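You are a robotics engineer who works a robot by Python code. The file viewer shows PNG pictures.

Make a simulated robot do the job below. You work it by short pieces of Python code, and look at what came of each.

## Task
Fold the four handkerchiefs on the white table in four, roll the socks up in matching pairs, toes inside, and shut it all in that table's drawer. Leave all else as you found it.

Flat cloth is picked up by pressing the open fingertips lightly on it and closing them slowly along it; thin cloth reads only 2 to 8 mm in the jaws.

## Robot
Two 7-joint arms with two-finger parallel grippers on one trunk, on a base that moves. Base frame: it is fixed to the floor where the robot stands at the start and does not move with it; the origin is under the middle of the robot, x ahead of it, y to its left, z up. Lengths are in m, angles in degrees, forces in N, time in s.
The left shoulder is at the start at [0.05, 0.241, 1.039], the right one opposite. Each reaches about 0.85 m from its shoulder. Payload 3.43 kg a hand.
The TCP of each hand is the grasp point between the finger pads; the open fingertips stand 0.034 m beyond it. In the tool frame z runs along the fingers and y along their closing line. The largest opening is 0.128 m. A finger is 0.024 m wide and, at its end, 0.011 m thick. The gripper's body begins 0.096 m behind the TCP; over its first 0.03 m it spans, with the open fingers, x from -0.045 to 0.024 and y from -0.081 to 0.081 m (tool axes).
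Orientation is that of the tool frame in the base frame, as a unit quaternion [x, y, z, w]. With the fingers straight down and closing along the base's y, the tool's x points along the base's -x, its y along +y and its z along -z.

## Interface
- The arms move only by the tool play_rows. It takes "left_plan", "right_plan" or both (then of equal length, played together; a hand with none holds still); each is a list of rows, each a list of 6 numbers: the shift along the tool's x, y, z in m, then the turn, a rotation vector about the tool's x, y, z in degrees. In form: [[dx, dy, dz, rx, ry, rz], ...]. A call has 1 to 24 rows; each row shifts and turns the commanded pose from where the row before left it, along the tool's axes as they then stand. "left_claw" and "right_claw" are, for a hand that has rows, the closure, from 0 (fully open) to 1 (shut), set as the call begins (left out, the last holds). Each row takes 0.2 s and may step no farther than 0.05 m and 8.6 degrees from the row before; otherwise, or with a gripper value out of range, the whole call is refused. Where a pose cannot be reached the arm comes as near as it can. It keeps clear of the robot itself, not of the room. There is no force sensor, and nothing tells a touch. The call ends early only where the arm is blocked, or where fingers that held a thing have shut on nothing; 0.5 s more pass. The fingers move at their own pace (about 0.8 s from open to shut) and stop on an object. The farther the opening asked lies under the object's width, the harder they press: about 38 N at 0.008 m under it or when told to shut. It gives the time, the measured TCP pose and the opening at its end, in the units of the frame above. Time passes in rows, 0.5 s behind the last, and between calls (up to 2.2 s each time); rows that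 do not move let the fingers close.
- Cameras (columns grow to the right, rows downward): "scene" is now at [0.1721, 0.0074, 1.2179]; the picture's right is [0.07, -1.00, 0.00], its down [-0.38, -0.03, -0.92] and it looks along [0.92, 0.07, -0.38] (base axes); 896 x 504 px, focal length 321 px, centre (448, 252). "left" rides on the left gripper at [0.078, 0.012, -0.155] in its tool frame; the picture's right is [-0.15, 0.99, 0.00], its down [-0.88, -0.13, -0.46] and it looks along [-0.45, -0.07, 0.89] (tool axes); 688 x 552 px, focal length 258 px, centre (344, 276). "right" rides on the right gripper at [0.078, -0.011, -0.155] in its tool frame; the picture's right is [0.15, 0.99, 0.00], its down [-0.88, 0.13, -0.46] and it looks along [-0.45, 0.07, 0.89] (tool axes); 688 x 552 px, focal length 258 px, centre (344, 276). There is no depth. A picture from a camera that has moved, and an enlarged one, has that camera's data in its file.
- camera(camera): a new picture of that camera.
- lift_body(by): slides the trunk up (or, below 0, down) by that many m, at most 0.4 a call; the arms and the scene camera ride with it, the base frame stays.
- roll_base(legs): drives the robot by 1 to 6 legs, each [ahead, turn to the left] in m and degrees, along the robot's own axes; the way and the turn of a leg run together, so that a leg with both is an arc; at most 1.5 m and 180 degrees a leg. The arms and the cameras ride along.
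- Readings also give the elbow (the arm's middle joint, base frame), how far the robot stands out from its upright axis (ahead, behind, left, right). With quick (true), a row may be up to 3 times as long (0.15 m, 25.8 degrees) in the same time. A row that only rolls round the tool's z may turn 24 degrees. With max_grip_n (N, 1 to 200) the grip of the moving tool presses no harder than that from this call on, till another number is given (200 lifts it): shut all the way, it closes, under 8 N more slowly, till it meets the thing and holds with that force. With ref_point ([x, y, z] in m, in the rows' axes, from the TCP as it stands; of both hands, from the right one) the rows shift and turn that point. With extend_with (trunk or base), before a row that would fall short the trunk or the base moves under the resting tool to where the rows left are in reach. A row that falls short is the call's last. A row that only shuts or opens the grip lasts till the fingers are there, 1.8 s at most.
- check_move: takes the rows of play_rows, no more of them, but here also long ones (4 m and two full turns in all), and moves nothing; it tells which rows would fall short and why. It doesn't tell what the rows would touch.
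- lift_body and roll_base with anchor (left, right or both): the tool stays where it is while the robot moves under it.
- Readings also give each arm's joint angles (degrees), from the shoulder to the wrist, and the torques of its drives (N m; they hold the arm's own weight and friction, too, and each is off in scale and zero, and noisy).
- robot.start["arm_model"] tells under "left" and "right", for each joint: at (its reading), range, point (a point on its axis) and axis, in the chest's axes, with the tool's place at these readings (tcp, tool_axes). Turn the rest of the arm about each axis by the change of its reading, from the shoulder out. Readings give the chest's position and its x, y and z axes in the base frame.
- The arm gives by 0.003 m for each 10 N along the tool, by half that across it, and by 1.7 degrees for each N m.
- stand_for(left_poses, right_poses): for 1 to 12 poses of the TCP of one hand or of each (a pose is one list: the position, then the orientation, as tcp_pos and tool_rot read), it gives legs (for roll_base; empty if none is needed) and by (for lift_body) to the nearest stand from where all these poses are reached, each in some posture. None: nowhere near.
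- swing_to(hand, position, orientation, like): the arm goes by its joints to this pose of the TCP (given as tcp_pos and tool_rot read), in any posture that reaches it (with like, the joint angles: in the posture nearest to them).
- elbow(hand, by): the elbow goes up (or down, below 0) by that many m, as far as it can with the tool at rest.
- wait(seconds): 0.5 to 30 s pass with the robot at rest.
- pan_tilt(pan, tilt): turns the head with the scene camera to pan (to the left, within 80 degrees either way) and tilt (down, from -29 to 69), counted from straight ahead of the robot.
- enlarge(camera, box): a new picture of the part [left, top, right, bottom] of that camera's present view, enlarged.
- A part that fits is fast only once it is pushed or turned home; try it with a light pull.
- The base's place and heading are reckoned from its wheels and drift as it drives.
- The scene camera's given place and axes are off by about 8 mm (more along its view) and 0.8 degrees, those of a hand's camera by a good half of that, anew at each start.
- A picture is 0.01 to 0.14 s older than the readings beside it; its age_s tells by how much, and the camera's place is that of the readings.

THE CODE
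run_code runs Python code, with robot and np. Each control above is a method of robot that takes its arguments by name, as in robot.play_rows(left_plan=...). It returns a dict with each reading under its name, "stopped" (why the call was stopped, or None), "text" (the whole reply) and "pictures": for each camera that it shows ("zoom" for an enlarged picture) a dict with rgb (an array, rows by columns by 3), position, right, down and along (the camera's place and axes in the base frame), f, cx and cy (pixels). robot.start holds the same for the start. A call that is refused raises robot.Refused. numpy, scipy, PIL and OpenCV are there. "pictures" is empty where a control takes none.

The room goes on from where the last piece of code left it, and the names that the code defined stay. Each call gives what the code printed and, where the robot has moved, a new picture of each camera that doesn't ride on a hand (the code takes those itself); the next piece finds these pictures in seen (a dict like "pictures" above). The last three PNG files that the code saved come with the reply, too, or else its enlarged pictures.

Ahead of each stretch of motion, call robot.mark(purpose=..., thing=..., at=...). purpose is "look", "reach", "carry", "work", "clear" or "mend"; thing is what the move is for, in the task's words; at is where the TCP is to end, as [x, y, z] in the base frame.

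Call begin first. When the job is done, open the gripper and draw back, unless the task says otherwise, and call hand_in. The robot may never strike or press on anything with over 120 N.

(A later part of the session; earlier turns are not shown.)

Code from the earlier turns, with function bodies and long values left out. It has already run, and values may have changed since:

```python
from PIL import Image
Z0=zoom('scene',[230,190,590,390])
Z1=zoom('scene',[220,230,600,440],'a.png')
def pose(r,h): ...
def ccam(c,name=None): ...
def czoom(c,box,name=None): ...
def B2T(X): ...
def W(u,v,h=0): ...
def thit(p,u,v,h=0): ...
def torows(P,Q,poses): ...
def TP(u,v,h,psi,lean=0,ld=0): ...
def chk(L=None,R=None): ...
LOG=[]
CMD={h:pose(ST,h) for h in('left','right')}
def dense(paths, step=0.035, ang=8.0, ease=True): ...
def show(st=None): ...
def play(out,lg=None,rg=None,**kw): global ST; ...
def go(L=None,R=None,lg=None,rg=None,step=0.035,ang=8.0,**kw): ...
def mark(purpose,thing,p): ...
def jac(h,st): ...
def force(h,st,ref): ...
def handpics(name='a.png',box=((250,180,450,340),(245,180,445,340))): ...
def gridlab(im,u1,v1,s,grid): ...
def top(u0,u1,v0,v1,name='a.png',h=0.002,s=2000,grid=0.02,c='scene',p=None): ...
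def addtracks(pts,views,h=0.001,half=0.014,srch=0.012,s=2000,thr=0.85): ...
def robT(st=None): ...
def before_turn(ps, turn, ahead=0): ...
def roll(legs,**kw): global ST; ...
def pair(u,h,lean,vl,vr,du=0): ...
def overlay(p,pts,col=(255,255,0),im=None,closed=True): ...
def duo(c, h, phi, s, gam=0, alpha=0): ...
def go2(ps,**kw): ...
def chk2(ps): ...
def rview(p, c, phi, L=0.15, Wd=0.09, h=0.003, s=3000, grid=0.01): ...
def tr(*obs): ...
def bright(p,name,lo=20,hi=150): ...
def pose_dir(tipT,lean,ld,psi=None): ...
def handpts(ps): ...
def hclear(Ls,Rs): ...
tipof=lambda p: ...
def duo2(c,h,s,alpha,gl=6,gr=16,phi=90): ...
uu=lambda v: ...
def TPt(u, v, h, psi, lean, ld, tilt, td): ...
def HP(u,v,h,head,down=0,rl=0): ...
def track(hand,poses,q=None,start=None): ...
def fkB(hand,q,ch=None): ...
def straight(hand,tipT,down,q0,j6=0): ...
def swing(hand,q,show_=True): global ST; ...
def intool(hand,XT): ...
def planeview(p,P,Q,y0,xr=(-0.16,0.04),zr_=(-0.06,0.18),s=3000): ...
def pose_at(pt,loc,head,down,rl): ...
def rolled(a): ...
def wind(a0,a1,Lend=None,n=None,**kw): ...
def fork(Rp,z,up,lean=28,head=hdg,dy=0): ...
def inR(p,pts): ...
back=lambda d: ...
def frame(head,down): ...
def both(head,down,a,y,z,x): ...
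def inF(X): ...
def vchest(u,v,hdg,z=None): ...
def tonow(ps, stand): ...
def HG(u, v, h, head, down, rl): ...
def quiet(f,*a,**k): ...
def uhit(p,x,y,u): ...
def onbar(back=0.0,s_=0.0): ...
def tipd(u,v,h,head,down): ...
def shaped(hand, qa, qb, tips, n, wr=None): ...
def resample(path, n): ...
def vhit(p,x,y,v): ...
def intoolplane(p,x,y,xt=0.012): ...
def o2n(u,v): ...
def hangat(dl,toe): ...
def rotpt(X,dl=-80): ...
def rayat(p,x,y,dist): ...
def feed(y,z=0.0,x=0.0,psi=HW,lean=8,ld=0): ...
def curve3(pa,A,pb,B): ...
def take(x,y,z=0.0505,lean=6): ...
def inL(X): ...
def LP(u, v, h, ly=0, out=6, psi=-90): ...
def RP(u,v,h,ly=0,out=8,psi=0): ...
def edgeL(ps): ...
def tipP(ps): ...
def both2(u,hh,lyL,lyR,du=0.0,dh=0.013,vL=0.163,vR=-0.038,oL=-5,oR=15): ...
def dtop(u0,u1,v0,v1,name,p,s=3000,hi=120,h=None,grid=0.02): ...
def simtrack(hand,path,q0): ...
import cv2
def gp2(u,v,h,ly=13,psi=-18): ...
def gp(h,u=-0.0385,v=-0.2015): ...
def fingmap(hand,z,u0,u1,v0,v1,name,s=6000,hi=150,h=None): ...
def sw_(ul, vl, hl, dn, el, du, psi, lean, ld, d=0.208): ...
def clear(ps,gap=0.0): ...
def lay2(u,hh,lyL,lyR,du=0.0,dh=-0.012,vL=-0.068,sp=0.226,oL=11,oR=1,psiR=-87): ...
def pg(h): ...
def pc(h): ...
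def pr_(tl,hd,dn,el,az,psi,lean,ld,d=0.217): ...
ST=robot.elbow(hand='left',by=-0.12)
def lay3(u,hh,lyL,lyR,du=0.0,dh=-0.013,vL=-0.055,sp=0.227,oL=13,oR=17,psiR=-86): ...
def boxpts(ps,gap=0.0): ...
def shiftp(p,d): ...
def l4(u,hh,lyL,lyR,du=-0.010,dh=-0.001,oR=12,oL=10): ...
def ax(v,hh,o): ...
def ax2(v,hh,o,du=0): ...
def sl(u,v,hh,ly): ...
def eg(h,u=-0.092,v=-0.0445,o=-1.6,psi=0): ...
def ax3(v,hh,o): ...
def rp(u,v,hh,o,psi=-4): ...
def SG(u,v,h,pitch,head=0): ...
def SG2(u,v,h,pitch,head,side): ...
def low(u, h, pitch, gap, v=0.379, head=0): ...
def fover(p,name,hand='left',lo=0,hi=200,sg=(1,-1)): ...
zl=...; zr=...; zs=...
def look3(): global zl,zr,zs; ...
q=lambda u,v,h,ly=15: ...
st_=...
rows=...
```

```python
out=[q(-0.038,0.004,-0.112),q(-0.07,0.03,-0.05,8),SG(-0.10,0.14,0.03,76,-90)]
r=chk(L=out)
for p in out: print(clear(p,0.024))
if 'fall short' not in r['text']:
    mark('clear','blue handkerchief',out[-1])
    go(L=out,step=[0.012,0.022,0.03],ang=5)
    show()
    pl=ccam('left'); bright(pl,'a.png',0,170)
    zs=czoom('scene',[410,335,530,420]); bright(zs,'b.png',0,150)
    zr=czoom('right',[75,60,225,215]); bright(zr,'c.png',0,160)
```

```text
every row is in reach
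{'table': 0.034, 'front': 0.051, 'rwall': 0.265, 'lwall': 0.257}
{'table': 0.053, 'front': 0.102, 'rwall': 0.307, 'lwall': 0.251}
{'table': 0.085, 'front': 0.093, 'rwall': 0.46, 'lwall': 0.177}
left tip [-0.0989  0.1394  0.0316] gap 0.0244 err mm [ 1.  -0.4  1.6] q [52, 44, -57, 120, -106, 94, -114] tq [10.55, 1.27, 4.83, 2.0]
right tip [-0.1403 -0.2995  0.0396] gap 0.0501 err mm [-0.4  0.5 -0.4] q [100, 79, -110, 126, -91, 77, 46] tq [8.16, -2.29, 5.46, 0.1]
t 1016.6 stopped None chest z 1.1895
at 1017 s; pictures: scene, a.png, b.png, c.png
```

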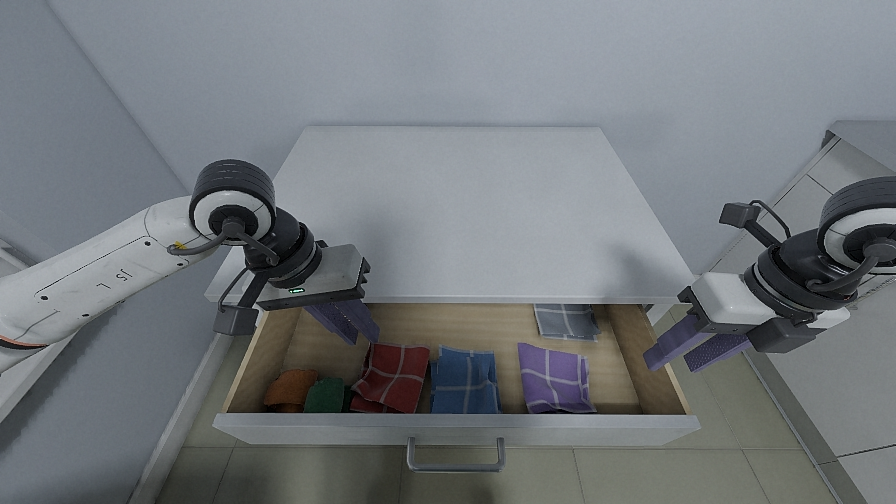

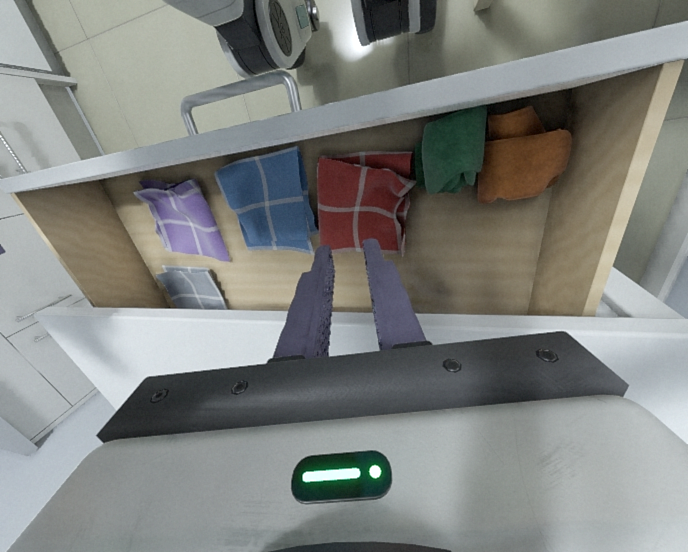

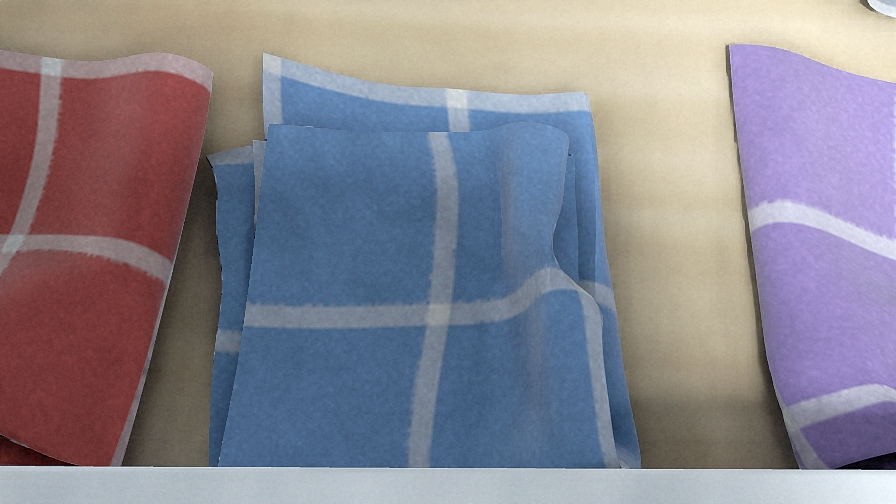

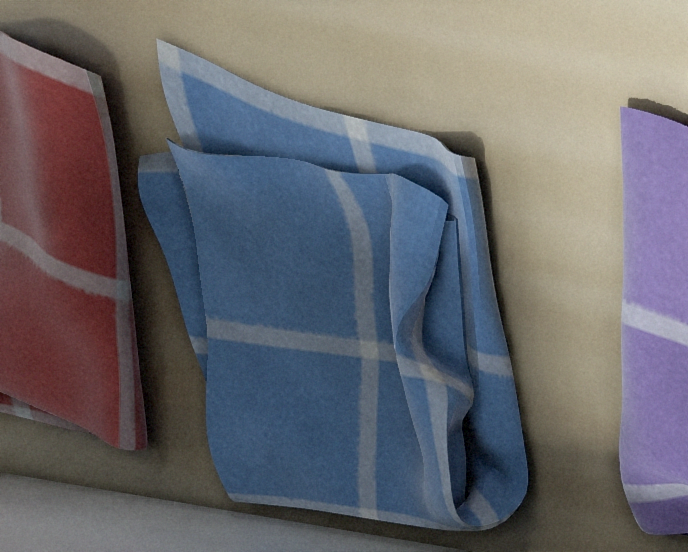

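```python
A=tr((zs,207,156),(zr,140,157)); B=tr((zs,263,53),(zr,157,39)); print('L3-L4',np.linalg.norm((A-B)[:2]))
zk=czoom('left',[400,80,590,220]); bright(zk,'a.png',0,140)
zk2=czoom('scene',[250,355,370,420]); bright(zk2,'b.png',0,130)
zh=czoom('scene',[385,405,525,490]); bright(zh,'c.png',0,255)
```

```text
[-0.0664  0.0494 -0.141 ] [[0.8, 2.0], [-1.9, -2.2]]
[-0.0301  0.0316 -0.1398] [[0.8, 2.2], [-2.2, -2.8]]
L3-L4 0.04038370927367782
at 1017 s; pictures: a.png, b.png, c.png
```

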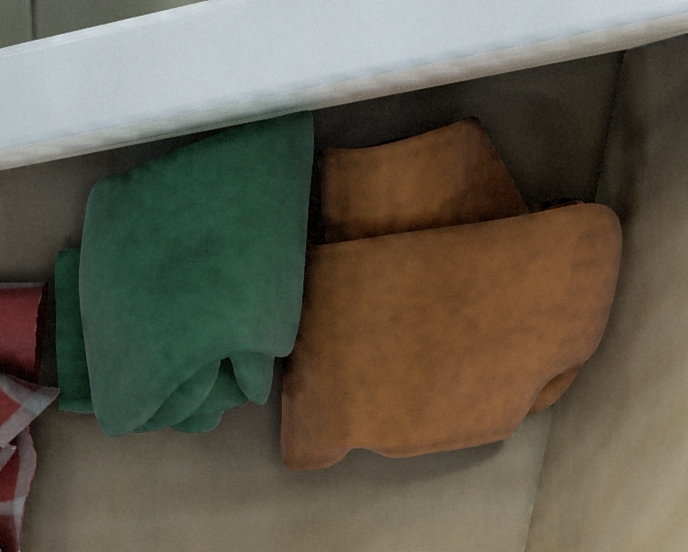

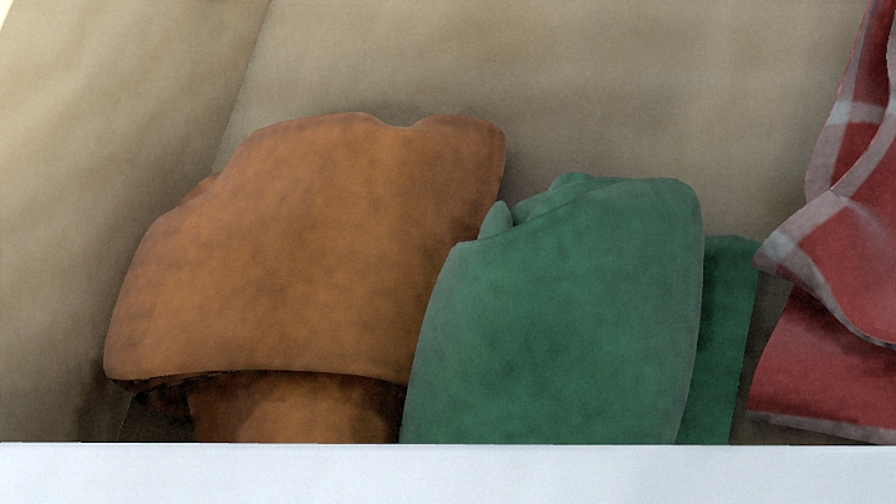

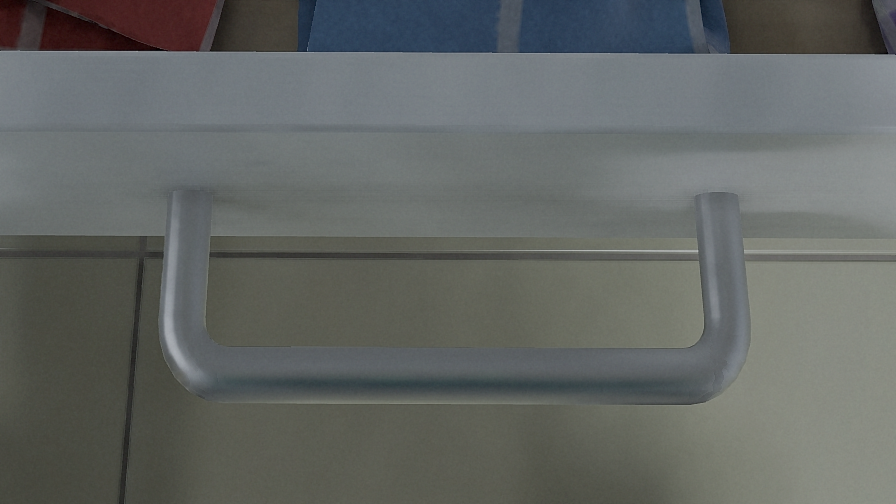

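```python
print('bar',thit(zh,450,376,-0.0935),thit(zh,450,403,-0.0935),thit(zh,185,300,-0.0935),thit(zh,722,300,-0.0935))
print('front top',thit(zh,450,53,-0.026),thit(zh,450,131,-0.026))
print({k:v for k,v in ST.items() if 'stand' in k or 'out' in k})
for ly in(0,5,10):
  for v in(-0.02,):
    R_=[TP(-0.22,-0.17,0.04,0,ly,0),TP(-0.272,v-0.02,-0.01,0,ly,0),TP(-0.275,v,-0.108,0,ly,0),TP(-0.15,v,-0.108,0,ly,0),TP(-0.03,v,-0.108,0,ly,0)]
    print(ly,end=' '); r=chk(R=R_); print([clear(p,0.05) for p in (R_[0],R_[1],R_[2],R_[4])])
```

```text
bar [-0.2495  0.0001 -0.0935] [-0.2552  0.0001 -0.0935] [-0.2337  0.0684 -0.0935] [-0.2324 -0.0703 -0.0935]
front top [-0.1918  0.0012 -0.026 ] [-0.2091  0.0013 -0.026 ]
{"left joints allow a turn about the tool's z of": [60.0, -290.0], 'stands out': [0.44, 0.28, 0.51, 0.61]}
0 every row is in reach
[{'table': 0.206, 'front': 0.066, 'rwall': 0.15, 'lwall': 0.471}, {'table': 0.226, 'front': 0.054, 'rwall': 0.263, 'lwall': 0.338}, {'table': 0.175, 'front': 0.053, 'rwall': 0.25, 'lwall': 0.288}, {'table': 0.01, 'front': 0.118, 'rwall': 0.244, 'lwall': 0.283}]
5 right hand would fall short: row 1, 2, 3 (row 1: joint 4 at its end (1 is at the shoulder); short by 0.047 m and 2.0 degrees; another posture of the arm reaches the last pose; with extend_with the robot looks for a place from which the rows are in reach)
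[{'table': 0.206, 'front': 0.067, 'rwall': 0.15, 'lwall': 0.471}, {'table': 0.243, 'front': 0.055, 'rwall': 0.264, 'lwall': 0.34}, {'table': 0.192, 'front': 0.055, 'rwall': 0.253, 'lwall': 0.291}, {'table': 0.017, 'front': 0.103, 'rwall': 0.243, 'lwall': 0.282}]
10 right hand would fall short: row 1, 2, 3 (row 1: joint 4 at its end (1 is at the shoulder); short by 0.068 m and 5.0 degrees; another posture of the arm reaches the last pose; with extend_with the robot looks for a place from which the rows are in reach)
[{'table': 0.207, 'front': 0.068, 'rwall': 0.151, 'lwall': 0.472}, {'table': 0.254, 'front': 0.055, 'rwall': 0.264, 'lwall': 0.342}, {'table': 0.209, 'front': 0.055, 'rwall': 0.257, 'lwall': 0.294}, {'table': 0.024, 'front': 0.088, 'rwall': 0.242, 'lwall': 0.281}]
at 1017 s; pictures: scene
```

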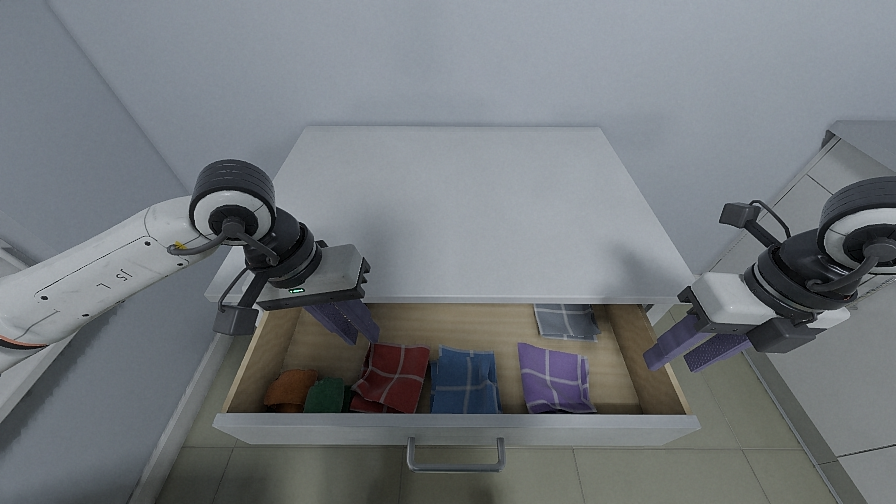

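```python
R_=[TP(-0.185,-0.18,0.03,0),TP(-0.255,-0.055,0.005,0),TP(-0.279,-0.005,-0.055,0),TP(-0.278,-0.002,-0.111,0)]
L_=[SG(-0.11,0.21,0.045,78,-90),SG(-0.125,0.28,0.06,80,-90),SG(-0.135,0.315,0.068,80,-90),SG(-0.14,0.33,0.07,80,-90)]
r=chk(L=L_,R=R_)
D=dense({'left':[CMD['left']]+L_,'right':[CMD['right']]+R_},step=[0.03,0.032,0.025,0.016],ang=6)
print(len(D['right']),min(min(clear(p,0.05).values()) for p in D['right']),min(min(clear(p,0.128).values()) for p in D['left']))
print(np.round([tipof(p) for p in D['right']],3))
r=robot.check_move(right_plan=torows(*pose(ST,'right'),D['right'][:24])); print(r['text'])
```

```text
every row is in reach
16 0.045 0.071
[[-0.148 -0.273  0.039]
 [-0.158 -0.246  0.037]
 [-0.168 -0.219  0.034]
 [-0.179 -0.192  0.031]
 [-0.192 -0.165  0.028]
 [-0.208 -0.136  0.024]
 [-0.225 -0.106  0.019]
 [-0.241 -0.079  0.013]
 [-0.254 -0.057  0.006]
 [-0.264 -0.037 -0.007]
 [-0.273 -0.019 -0.027]
 [-0.278 -0.007 -0.047]
 [-0.279 -0.004 -0.065]
 [-0.279 -0.003 -0.081]
 [-0.279 -0.002 -0.096]
 [-0.278 -0.002 -0.111]]
every row is in reach
at 1017 s; pictures: scene
```

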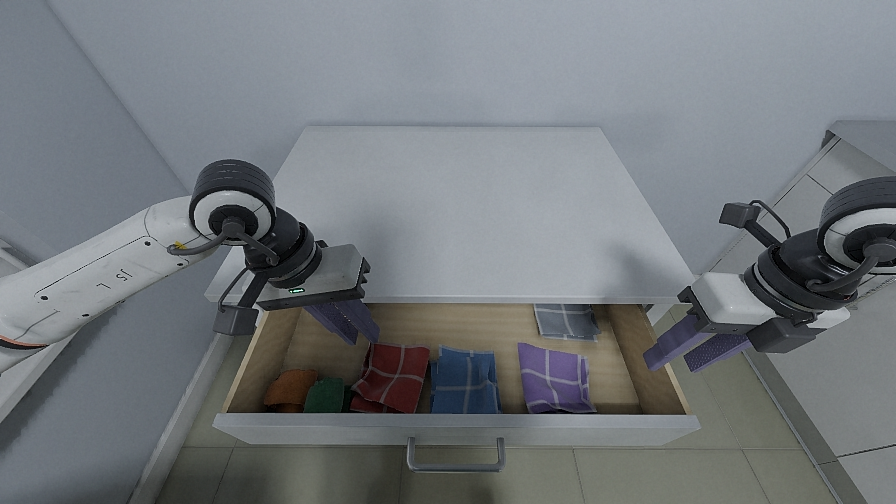

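```python
mark('reach','drawer',R_[-1])
play(D,lg=0.128)
show()
pr=ccam('right'); bright(pr,'a.png',0,220)
pl=ccam('left'); bright(pl,'b.png',0,200)
```

```text
left tip [-0.1385  0.3298  0.0714] gap 0.128 err mm [ 1.3 -0.3  1.4] q [46, 80, -45, 125, -88, 88, -138] tq [6.25, 5.71, 5.06, 0.76]
right tip [-0.2775 -0.0018 -0.112 ] gap 0.0501 err mm [ 0.5  0.4 -1. ] q [74, 7, -120, 121, -121, 72, 123] tq [10.82, -0.88, 4.53, 2.27]
t 1020.2 stopped None chest z 1.1893
at 1020 s; pictures: scene, a.png, b.png
```

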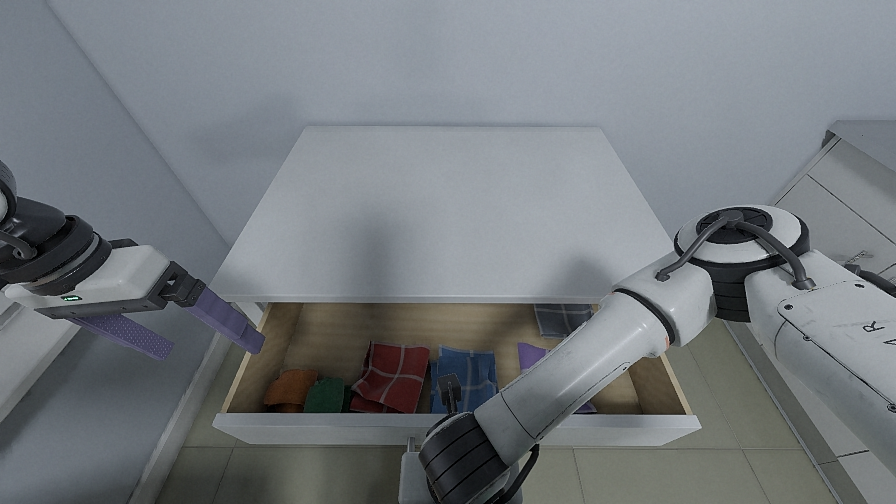

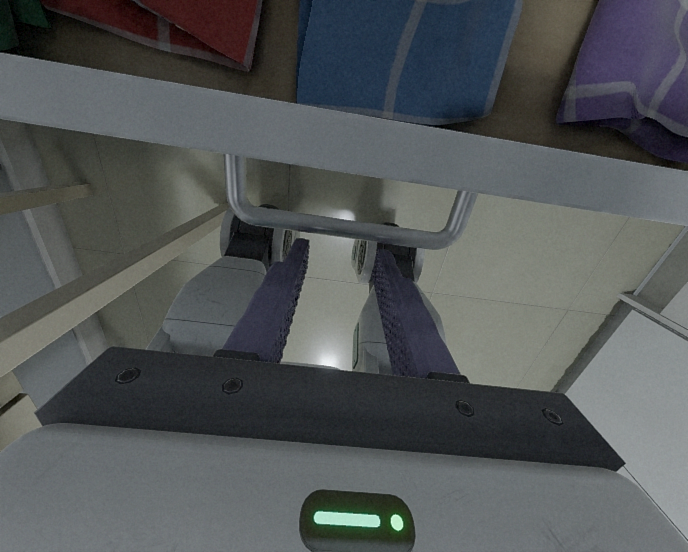

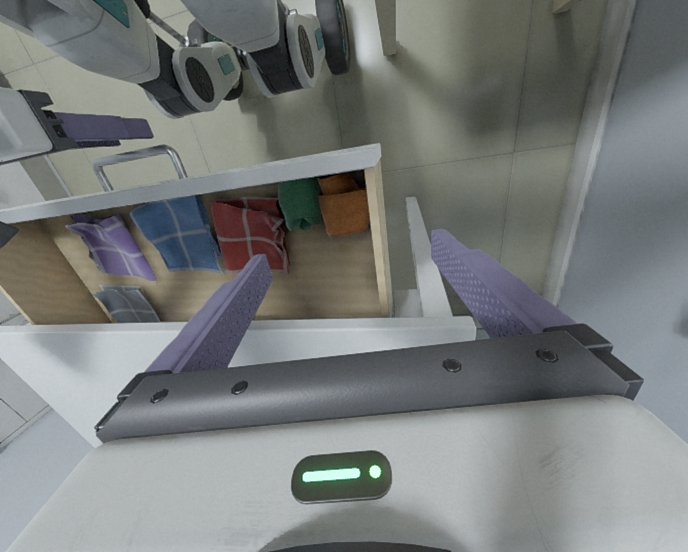

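```python
def push(u0,u1,n,l0=0,l1=0):
    s=np.linspace(0,1,n+1)[1:]; e=0.35*s+0.65*(3*s**2-2*s**3)
    return [TP(u0+(u1-u0)*x,-0.002,-0.111,0,l0+(l1-l0)*x,0) for x in e]
rows=[TP(-0.273,-0.002,-0.111,0),TP(-0.269,-0.002,-0.111,0)]+push(-0.269,-0.195,10)
r=robot.check_move(right_plan=torows(*pose(ST,'right'),rows)); print(r['text'])
mark('work','drawer',rows[-1])
play({'right':rows})
show()
zk=czoom('left',[40,130,420,350]); bright(zk,'a.png',0,170)
pr=ccam('right'); bright(pr,'b.png',0,220)
```

```text
every row is in reach
left tip [-0.1389  0.3296  0.0715] gap 0.128 err mm [ 0.9 -0.5  1.5] q [46, 80, -45, 125, -88, 88, -138] tq [6.32, 6.23, 5.33, 0.74]
right tip [-0.2007 -0.0017 -0.1118] gap 0.0501 err mm [-5.2  0.1 -0.8] q [78, 11, -118, 111, -112, 67, 106] tq [16.59, 1.28, 6.15, -1.84]
t 1022.9 stopped None chest z 1.1898
at 1023 s; pictures: scene, a.png, b.png
```

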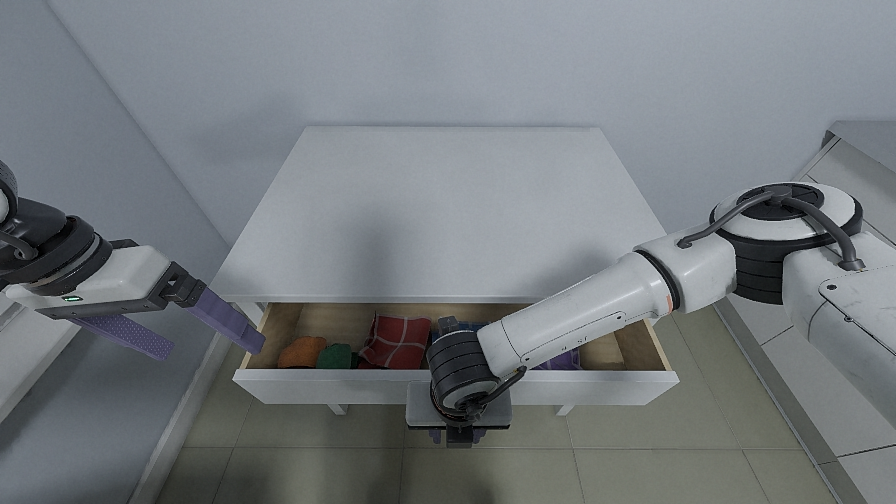

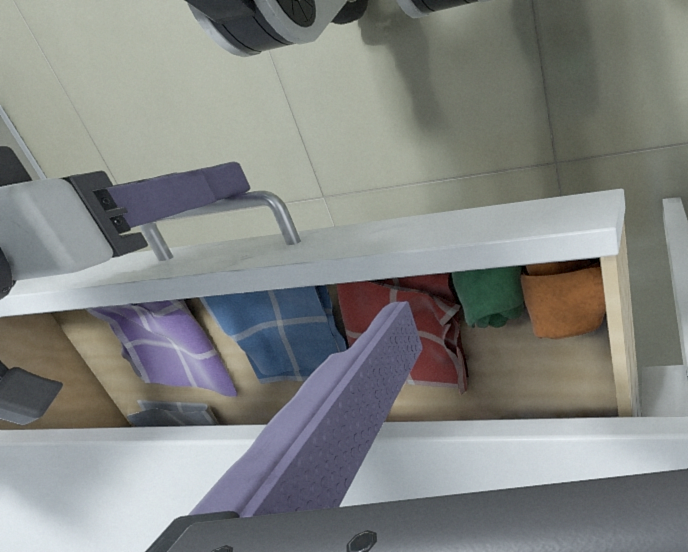

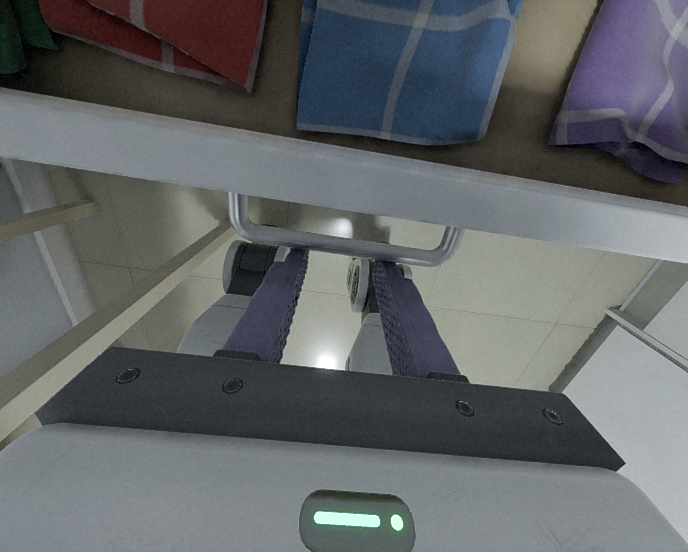

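```python
rows=push(-0.195,-0.042,19,0,6)
r=robot.check_move(right_plan=torows(*pose(ST,'right'),rows)); print(r['text'],clear(rows[-1],0.05))
if 'fall short' not in r['text']:
    mark('work','drawer',rows[-1])
    play({'right':rows})
    show()
    pl=ccam('left'); bright(pl,'a.png',0,220)
    pr=ccam('right'); bright(pr,'b.png',0,220)
```

```text
every row is in reach {'table': 0.03, 'front': 0.09, 'rwall': 0.26, 'lwall': 0.264}
left tip [-0.1387  0.3297  0.0715] gap 0.128 err mm [ 1.1 -0.4  1.5] q [46, 80, -45, 125, -88, 88, -138] tq [6.61, 6.1, 5.47, 0.4]
right tip [-0.0475 -0.0013 -0.1131] gap 0.0501 err mm [-5.1  0.3 -2. ] q [80, 10, -114, 88, -105, 63, 83] tq [19.58, 1.17, 7.07, -3.04]
t 1027.0 stopped None chest z 1.1898
at 1027 s; pictures: scene, a.png, b.png
```

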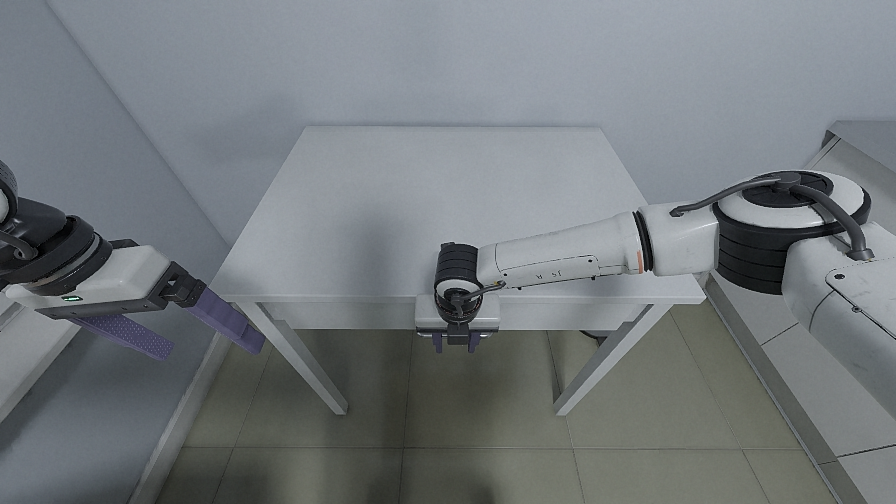

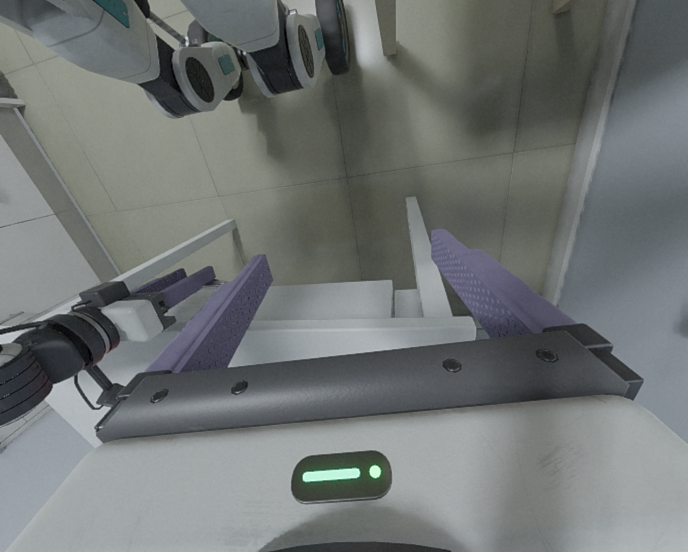

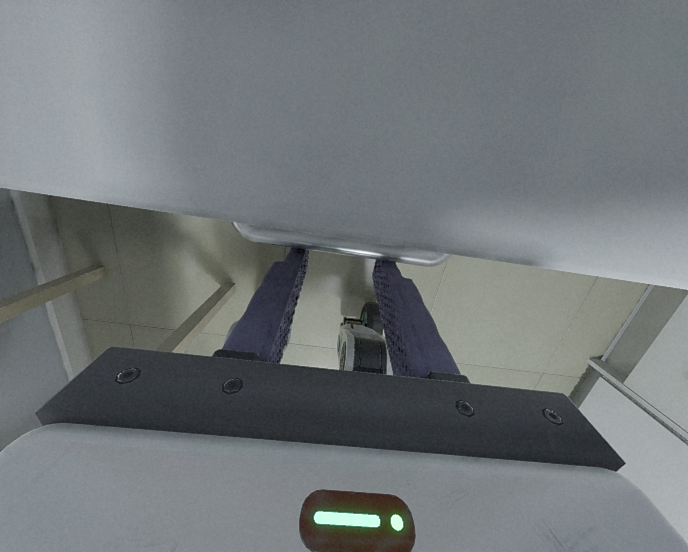

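```python
rows=push(-0.042,-0.023,6,6,7)
print(clear(rows[-1],0.05))
mark('work','drawer',rows[-1])
play({'right':rows})
show()
zl=czoom('left',[350,255,490,345]); bright(zl,'a.png',0,255)
zs=czoom('scene',[220,285,340,350]); bright(zs,'b.png',0,255)
```

```text
{'table': 0.013, 'front': 0.1, 'rwall': 0.26, 'lwall': 0.263}
left tip [-0.1389  0.3296  0.0716] gap 0.128 err mm [ 0.9 -0.5  1.6] q [46, 80, -45, 125, -88, 88, -138] tq [6.22, 6.21, 5.32, 0.47]
right tip [-0.0301 -0.0013 -0.1131] gap 0.0501 err mm [-6.5  0.2 -2. ] q [80, 10, -114, 84, -105, 63, 80] tq [21.28, 1.55, 7.68, -4.69]
t 1028.4 stopped None chest z 1.1898
at 1028 s; pictures: scene, a.png, b.png
```

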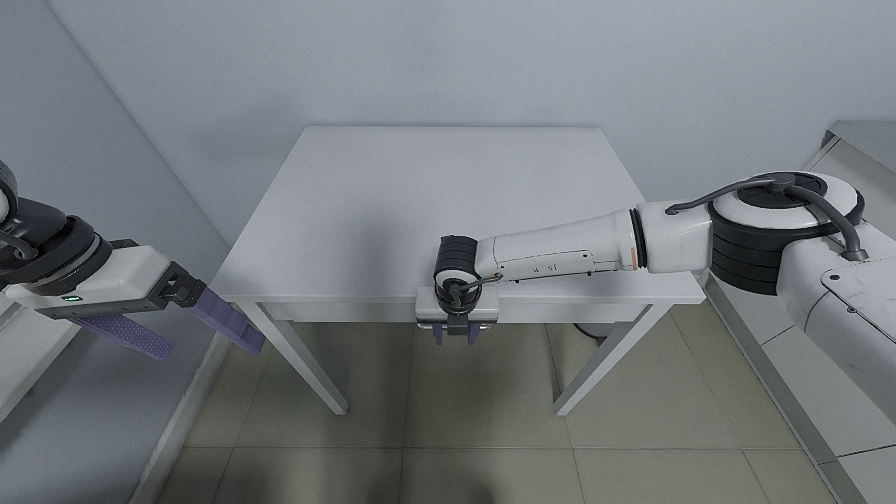

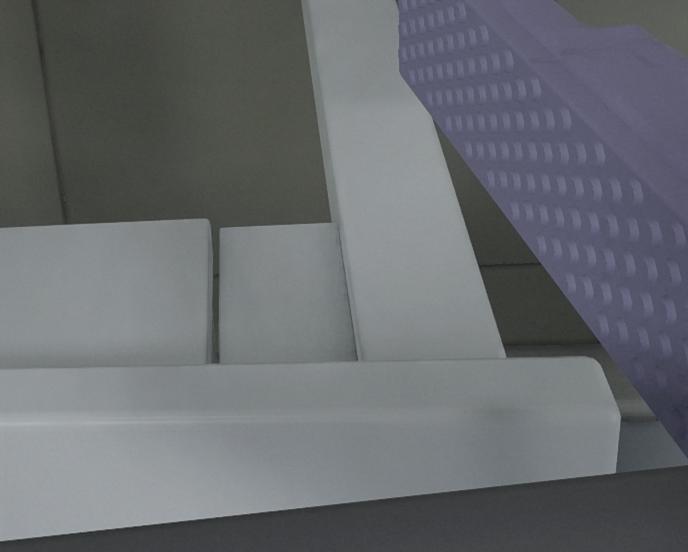

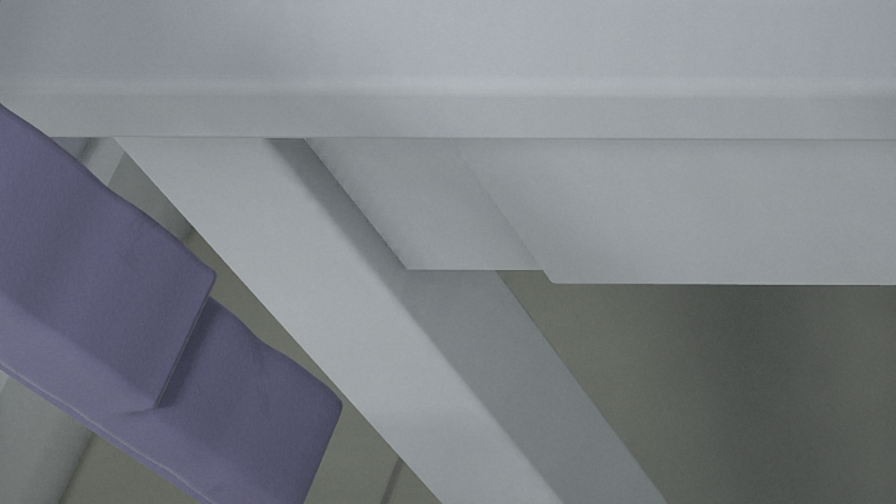

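```python
rows=push(-0.023,-0.019,3,7,7.5)
print(clear(rows[-1],0.05))
mark('work','drawer',rows[-1])
play({'right':rows})
show()
zl=czoom('left',[350,255,490,345]); bright(zl,'a.png',0,255)
zs=czoom('scene',[220,285,340,350]); bright(zs,'b.png',0,255)
```

```text
{'table': 0.01, 'front': 0.101, 'rwall': 0.259, 'lwall': 0.263}
left tip [-0.1394  0.3295  0.0718] gap 0.128 err mm [ 0.4 -0.6  1.8] q [46, 80, -45, 125, -88, 88, -138] tq [6.05, 6.51, 5.33, 0.42]
right tip [-0.03   -0.0013 -0.1132] gap 0.0501 err mm [-10.2  -0.   -2.1] q [80, 10, -114, 84, -105, 62, 81] tq [23.03, 2.11, 8.45, -6.08]
t 1029.1 stopped None chest z 1.1898
at 1029 s; pictures: scene, a.png, b.png
```

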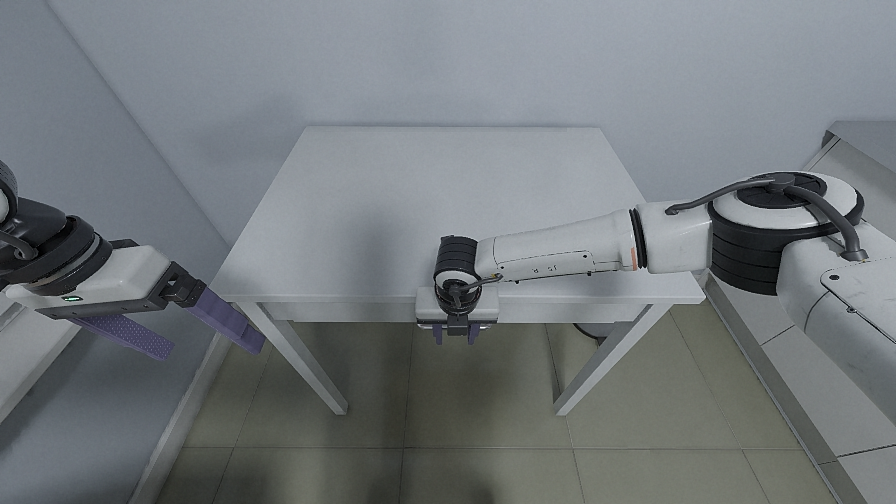

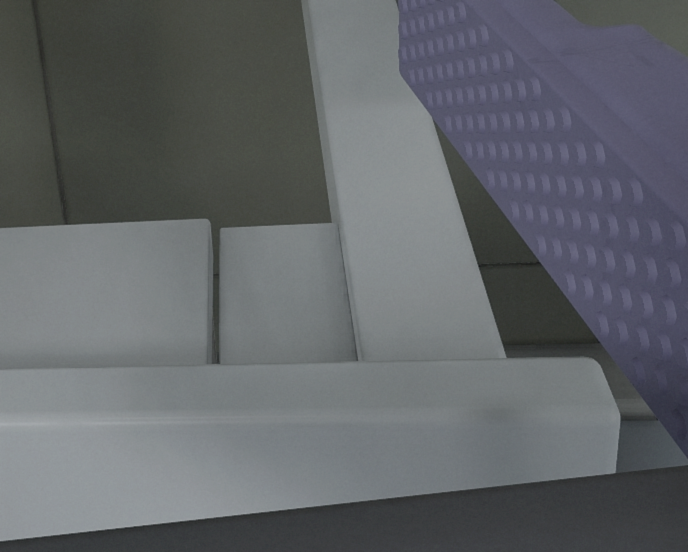

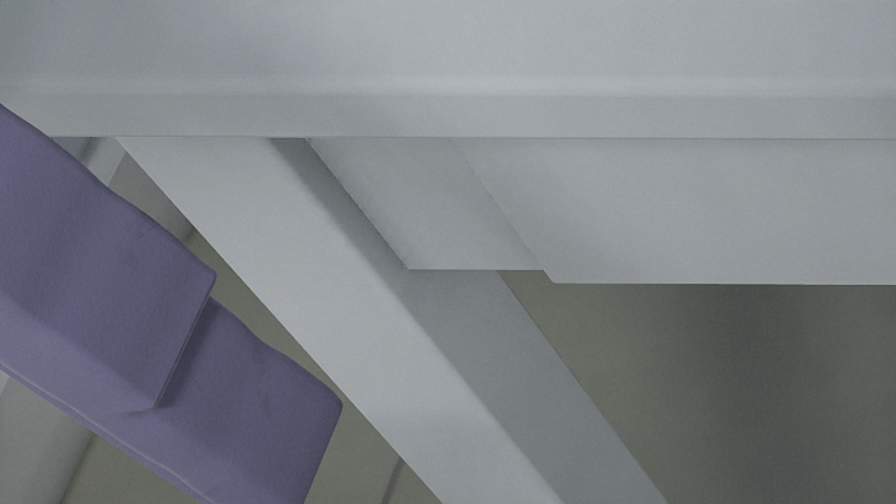

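```python
print(len(LOG),[ (i,round(s['time_s'],1),list(s.get('pictures',{}).keys())) for i,s in enumerate(LOG[:14])])
print(robot.start['pictures'].keys())
c=[]
for k,v in list(globals().items()):
    if isinstance(v,dict) and 'rgb' in v and 'position' in v: c.append((k,np.round(B2T(np.array(v['position'])),2).tolist(),round(v['f'])))
print(c)
import os,glob
print(sorted([(round(os.path.getmtime(f)),f) for f in glob.glob('*.png')])[:40])
```

```text
392 [(0, 13.6, []), (1, 14.5, []), (2, 15.0, []), (3, 16.3, []), (4, 18.1, []), (5, 18.8, []), (6, 22.4, []), (7, 25.7, []), (8, 26.6, []), (9, 28.6, []), (10, 30.8, []), (11, 31.7, []), (12, 32.8, []), (13, 33.9, [])]
dict_keys(['scene', 'right', 'left'])
[('S0', [-0.65, -0.14, 0.38], 321), ('Z0', [-0.65, -0.14, 0.38], 799), ('za', [-0.65, -0.14, 0.38], 2056), ('zb', [-0.12, -0.03, 0.48], 623), ('Z0b', [-0.65, -0.14, 0.38], 1599), ('Z1', [-0.65, -0.14, 0.53], 757), ('R1', [-0.47, -0.26, 0.35], 258), ('L1', [-0.36, 0.14, 0.38], 258), ('z', [-0.03, -0.19, 0.1], 647), ('zl', [-0.22, 0.37, 0.26], 1268), ('zr', [-0.06, -0.31, 0.22], 919), ('zs', [-0.33, 0.01, 0.48], 2398), ('ZS2', [-0.17, 0.01, 0.49], 450), ('ZS2a', [-0.17, 0.01, 0.49], 952), ('ZS2b', [-0.17, 0.01, 0.49], 720), ('ZL2', [0.11, 0.31, 0.38], 378), ('ZR2', [0.02, -0.1, 0.35], 270), ('ZL2a', [0.11, 0.31, 0.38], 509), ('ZR2a', [0.02, -0.1, 0.35], 612), ('ZR2b', [0.02, -0.1, 0.35], 548), ('S2c', [-0.17, 0.0, 0.48], 450), ('R2c', [0.02, -0.1, 0.34], 258), ('L2c', [0.11, 0.3, 0.38], 258), ('z_', [-0.17, 0.0, 0.48], 809), ('zs_', [-0.17, 0.0, 0.48], 952), ('s', [-0.32, 0.01, 0.48], 321), ('sN', [-0.17, 0.01, 0.49], 952), ('lN', [0.01, 0.06, 0.25], 403), ('rN', [-0.01, -0.03, 0.25], 403), ('z1', [-0.32, 0.01, 0.48], 2698), ('z2', [-0.32, 0.01, 0.48], 1619), ('ps', [-0.32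, 0.01, 0.48], 321), ('zl2', [-0.18, 0.15, 0.15], 838), ('zr2', [-0.06, -0.31, 0.22], 950), ('z0', [0.33, 0.34, 0.2], 807), ('pl', [-0.22, 0.37, 0.26], 258), ('pr', [0.01, 0.01, 0.08], 258), ('zs2', [-0.32, 0.01, 0.48], 1904), ('zsS', [-0.12, -0.03, 0.48], 1349), ('l', [0.41, 0.06, 0.45], 258), ('hp_old', [-0.12, -0.03, 0.48], 1542), ('z3', [0.15, -0.38, 0.25], 1187), ('hp_new', [-0.33, 0.01, 0.48], 1799), ('zl_', [-0.32, 0.01, 0.48], 952), ('zr_', [-0.32, 0.01, 0.48], 952), ('zl3', [-0.18, 0.15, 0.15], 791), ('zrP', [0.19, -0.18, 0.25], 982), ('zsP', [-0.32, 0.01, 0.48], 2158), ('zsB', [-0.32, 0.01, 0.48], 2158), ('zd', [-0.32, 0.01, 0.48], 1028), ('zg', [-0.04, -0.06, 0.2], 507), ('zsg', [-0.32, 0.01, 0.48], 1599), ('zr3', [-0.06, -0.31, 0.22], 678), ('zo', [-0.32, 0.01, 0.48], 1985), ('zs3', [-0.32, 0.01, 0.48], 1295), ('zl4', [-0.18, 0.15, 0.15], 1899), ('zs4', [-0.32, 0.01, 0.48], 3765), ('zr4', [-0.06, -0.31, 0.22], 1096), ('zk', [-0.22, 0.37, 0.26], 467), ('zk2', [-0.32, 0.01, 0.48], 2398), ('zh', [-0.32, 0.01, 0.48], 1904)]
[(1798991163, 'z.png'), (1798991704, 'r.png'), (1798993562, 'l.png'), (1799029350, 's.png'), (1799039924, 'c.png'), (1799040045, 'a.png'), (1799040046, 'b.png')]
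at 1029 s; pictures: none, as the robot has not moved
```

```python
def front(p,v0,v1,h0,h1,u=0.024,s=4000):
    vv,hh=np.meshgrid(np.arange(v1,v0,-1/s),np.arange(h1,h0,-1/s))
    O=W(u,0,0); ev=W(u,1,0)-O; eh=W(u,0,1)-O
    X=O+vv[...,None]*ev+hh[...,None]*eh; d=X-np.array(p['position']); w=d@np.array(p['along'])
    x=p['cx']+p['f']*(d@np.array(p['right']))/w; y=p['cy']+p['f']*(d@np.array(p['down']))/w
    return cv2.remap(p['rgb'],x.astype(np.float32),y.astype(np.float32),cv2.INTER_CUBIC)
ims=[front(p,0.22,0.46,-0.20,-0.08) for p in (Z0,Z1,zs)]
Image.fromarray(np.clip((np.vstack(ims).astype(float)-40)*1.8,0,255).astype(np.uint8)).save('a.png')
bright(Z0,'b.png',0,220);
```

```text
at 1029 s; pictures: a.png, b.png
```

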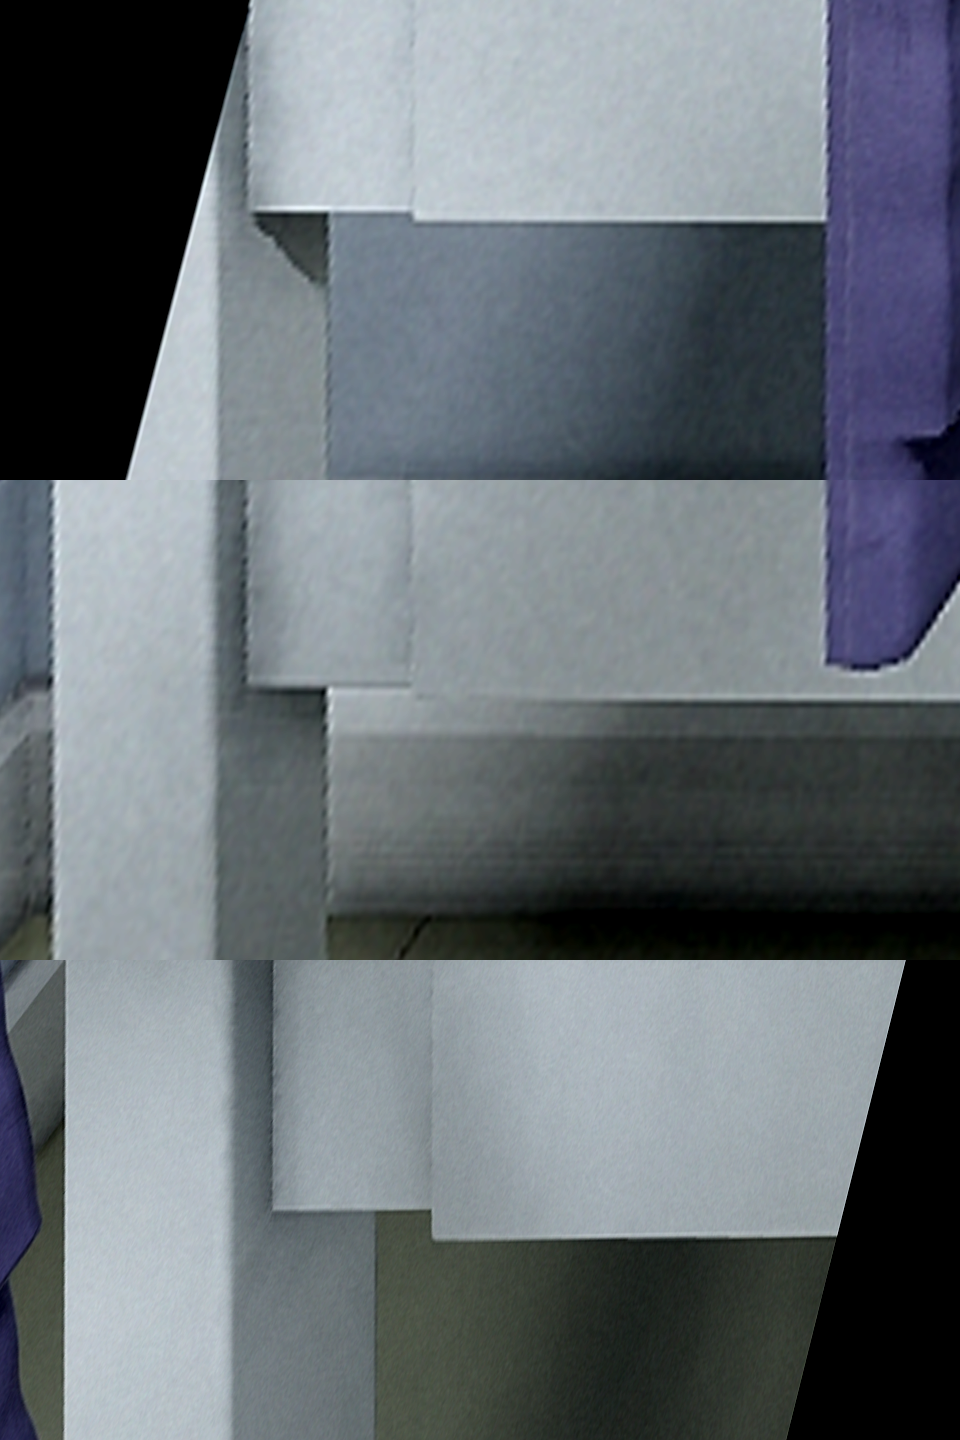

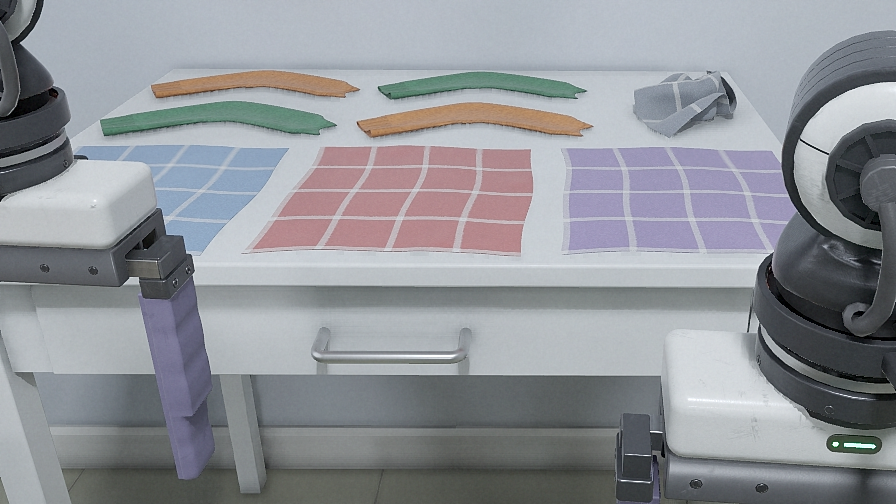

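```python
R1_=[TP(-0.062,-0.002,-0.108,0,6,0)]
R2_=[TP(-0.10,-0.04,-0.05,0,3,0),TP(-0.135,-0.17,0.03,0),TP(-0.14,-0.29,0.06,0)]
r=chk(R=R1_+R2_); print([clear(p,0.128)['table'] for p in R1_+R2_])
if 'fall short' not in r['text']:
    mark('clear','drawer',R2_[-1])
    go(R=R1_,step=0.012)
    go(R=R2_,rg=0.128,step=[0.024,0.034,0.028])
    show()
    zs=czoom('scene',[190,110,720,430]); bright(zs,'a.png',0,255)
    z9=czoom('scene',[220,285,340,350]); bright(z9,'b.png',0,255)
```

```text
every row is in reach
[0.05, 0.081, 0.121, 0.136]
left tip [-0.1384  0.3296  0.0713] gap 0.128 err mm [ 1.4 -0.4  1.3] q [46, 80, -45, 125, -88, 88, -138] tq [6.46, 5.71, 5.17, 0.69]
right tip [-0.1404 -0.29    0.0595] gap 0.128 err mm [-0.4 -0.  -0.5] q [109, 74, -115, 128, -90, 81, 54] tq [7.85, -3.37, 5.26, -0.55]
t 1033.4 stopped None chest z 1.1878
at 1033 s; pictures: scene, a.png, b.png
```

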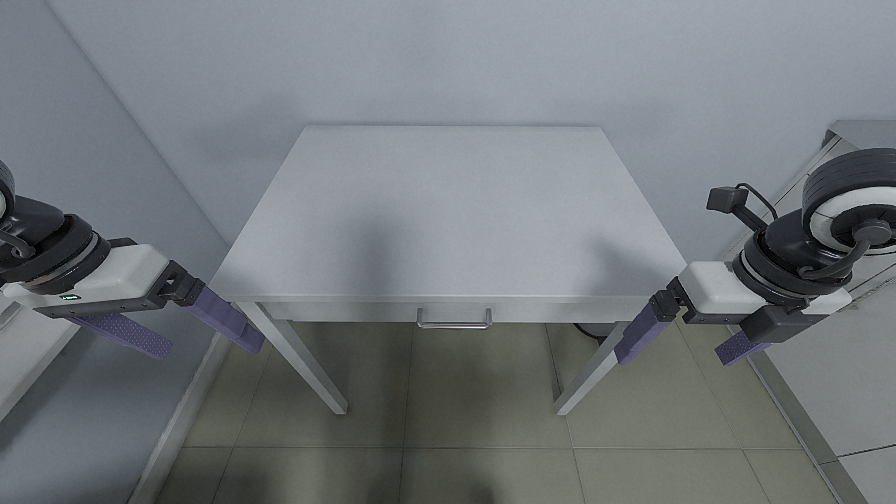

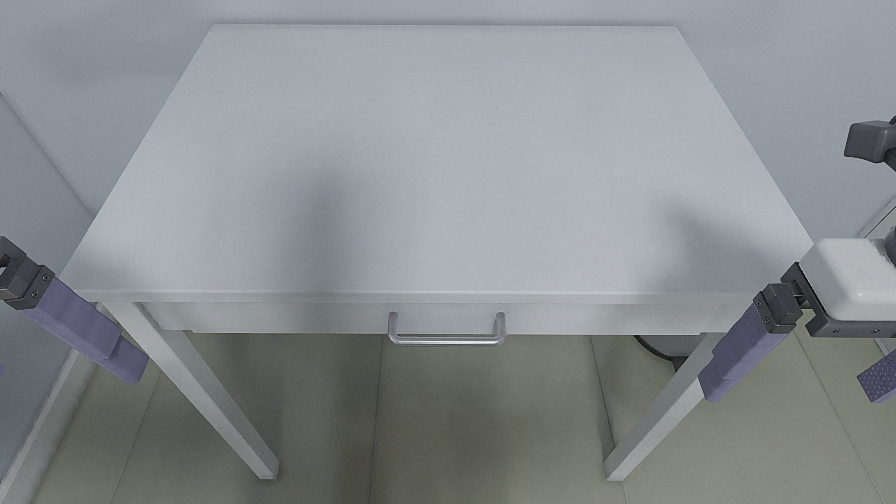

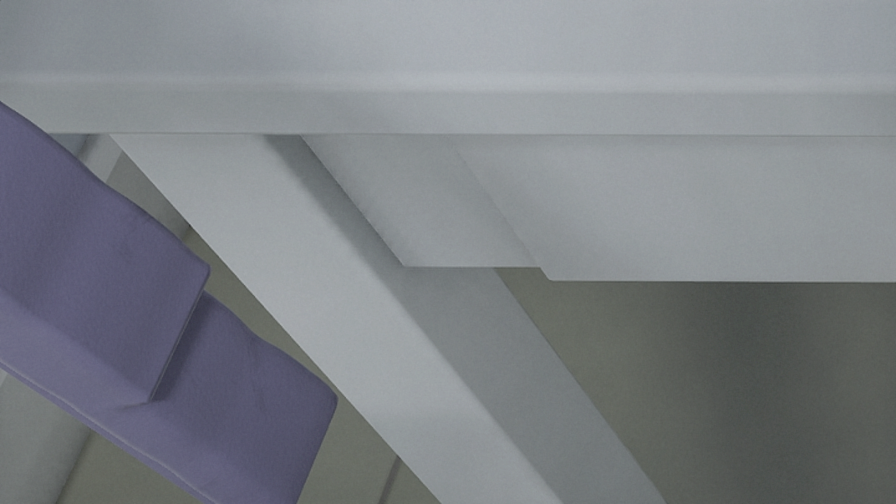

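Request:
hand_in()

```text
Handed in.
```

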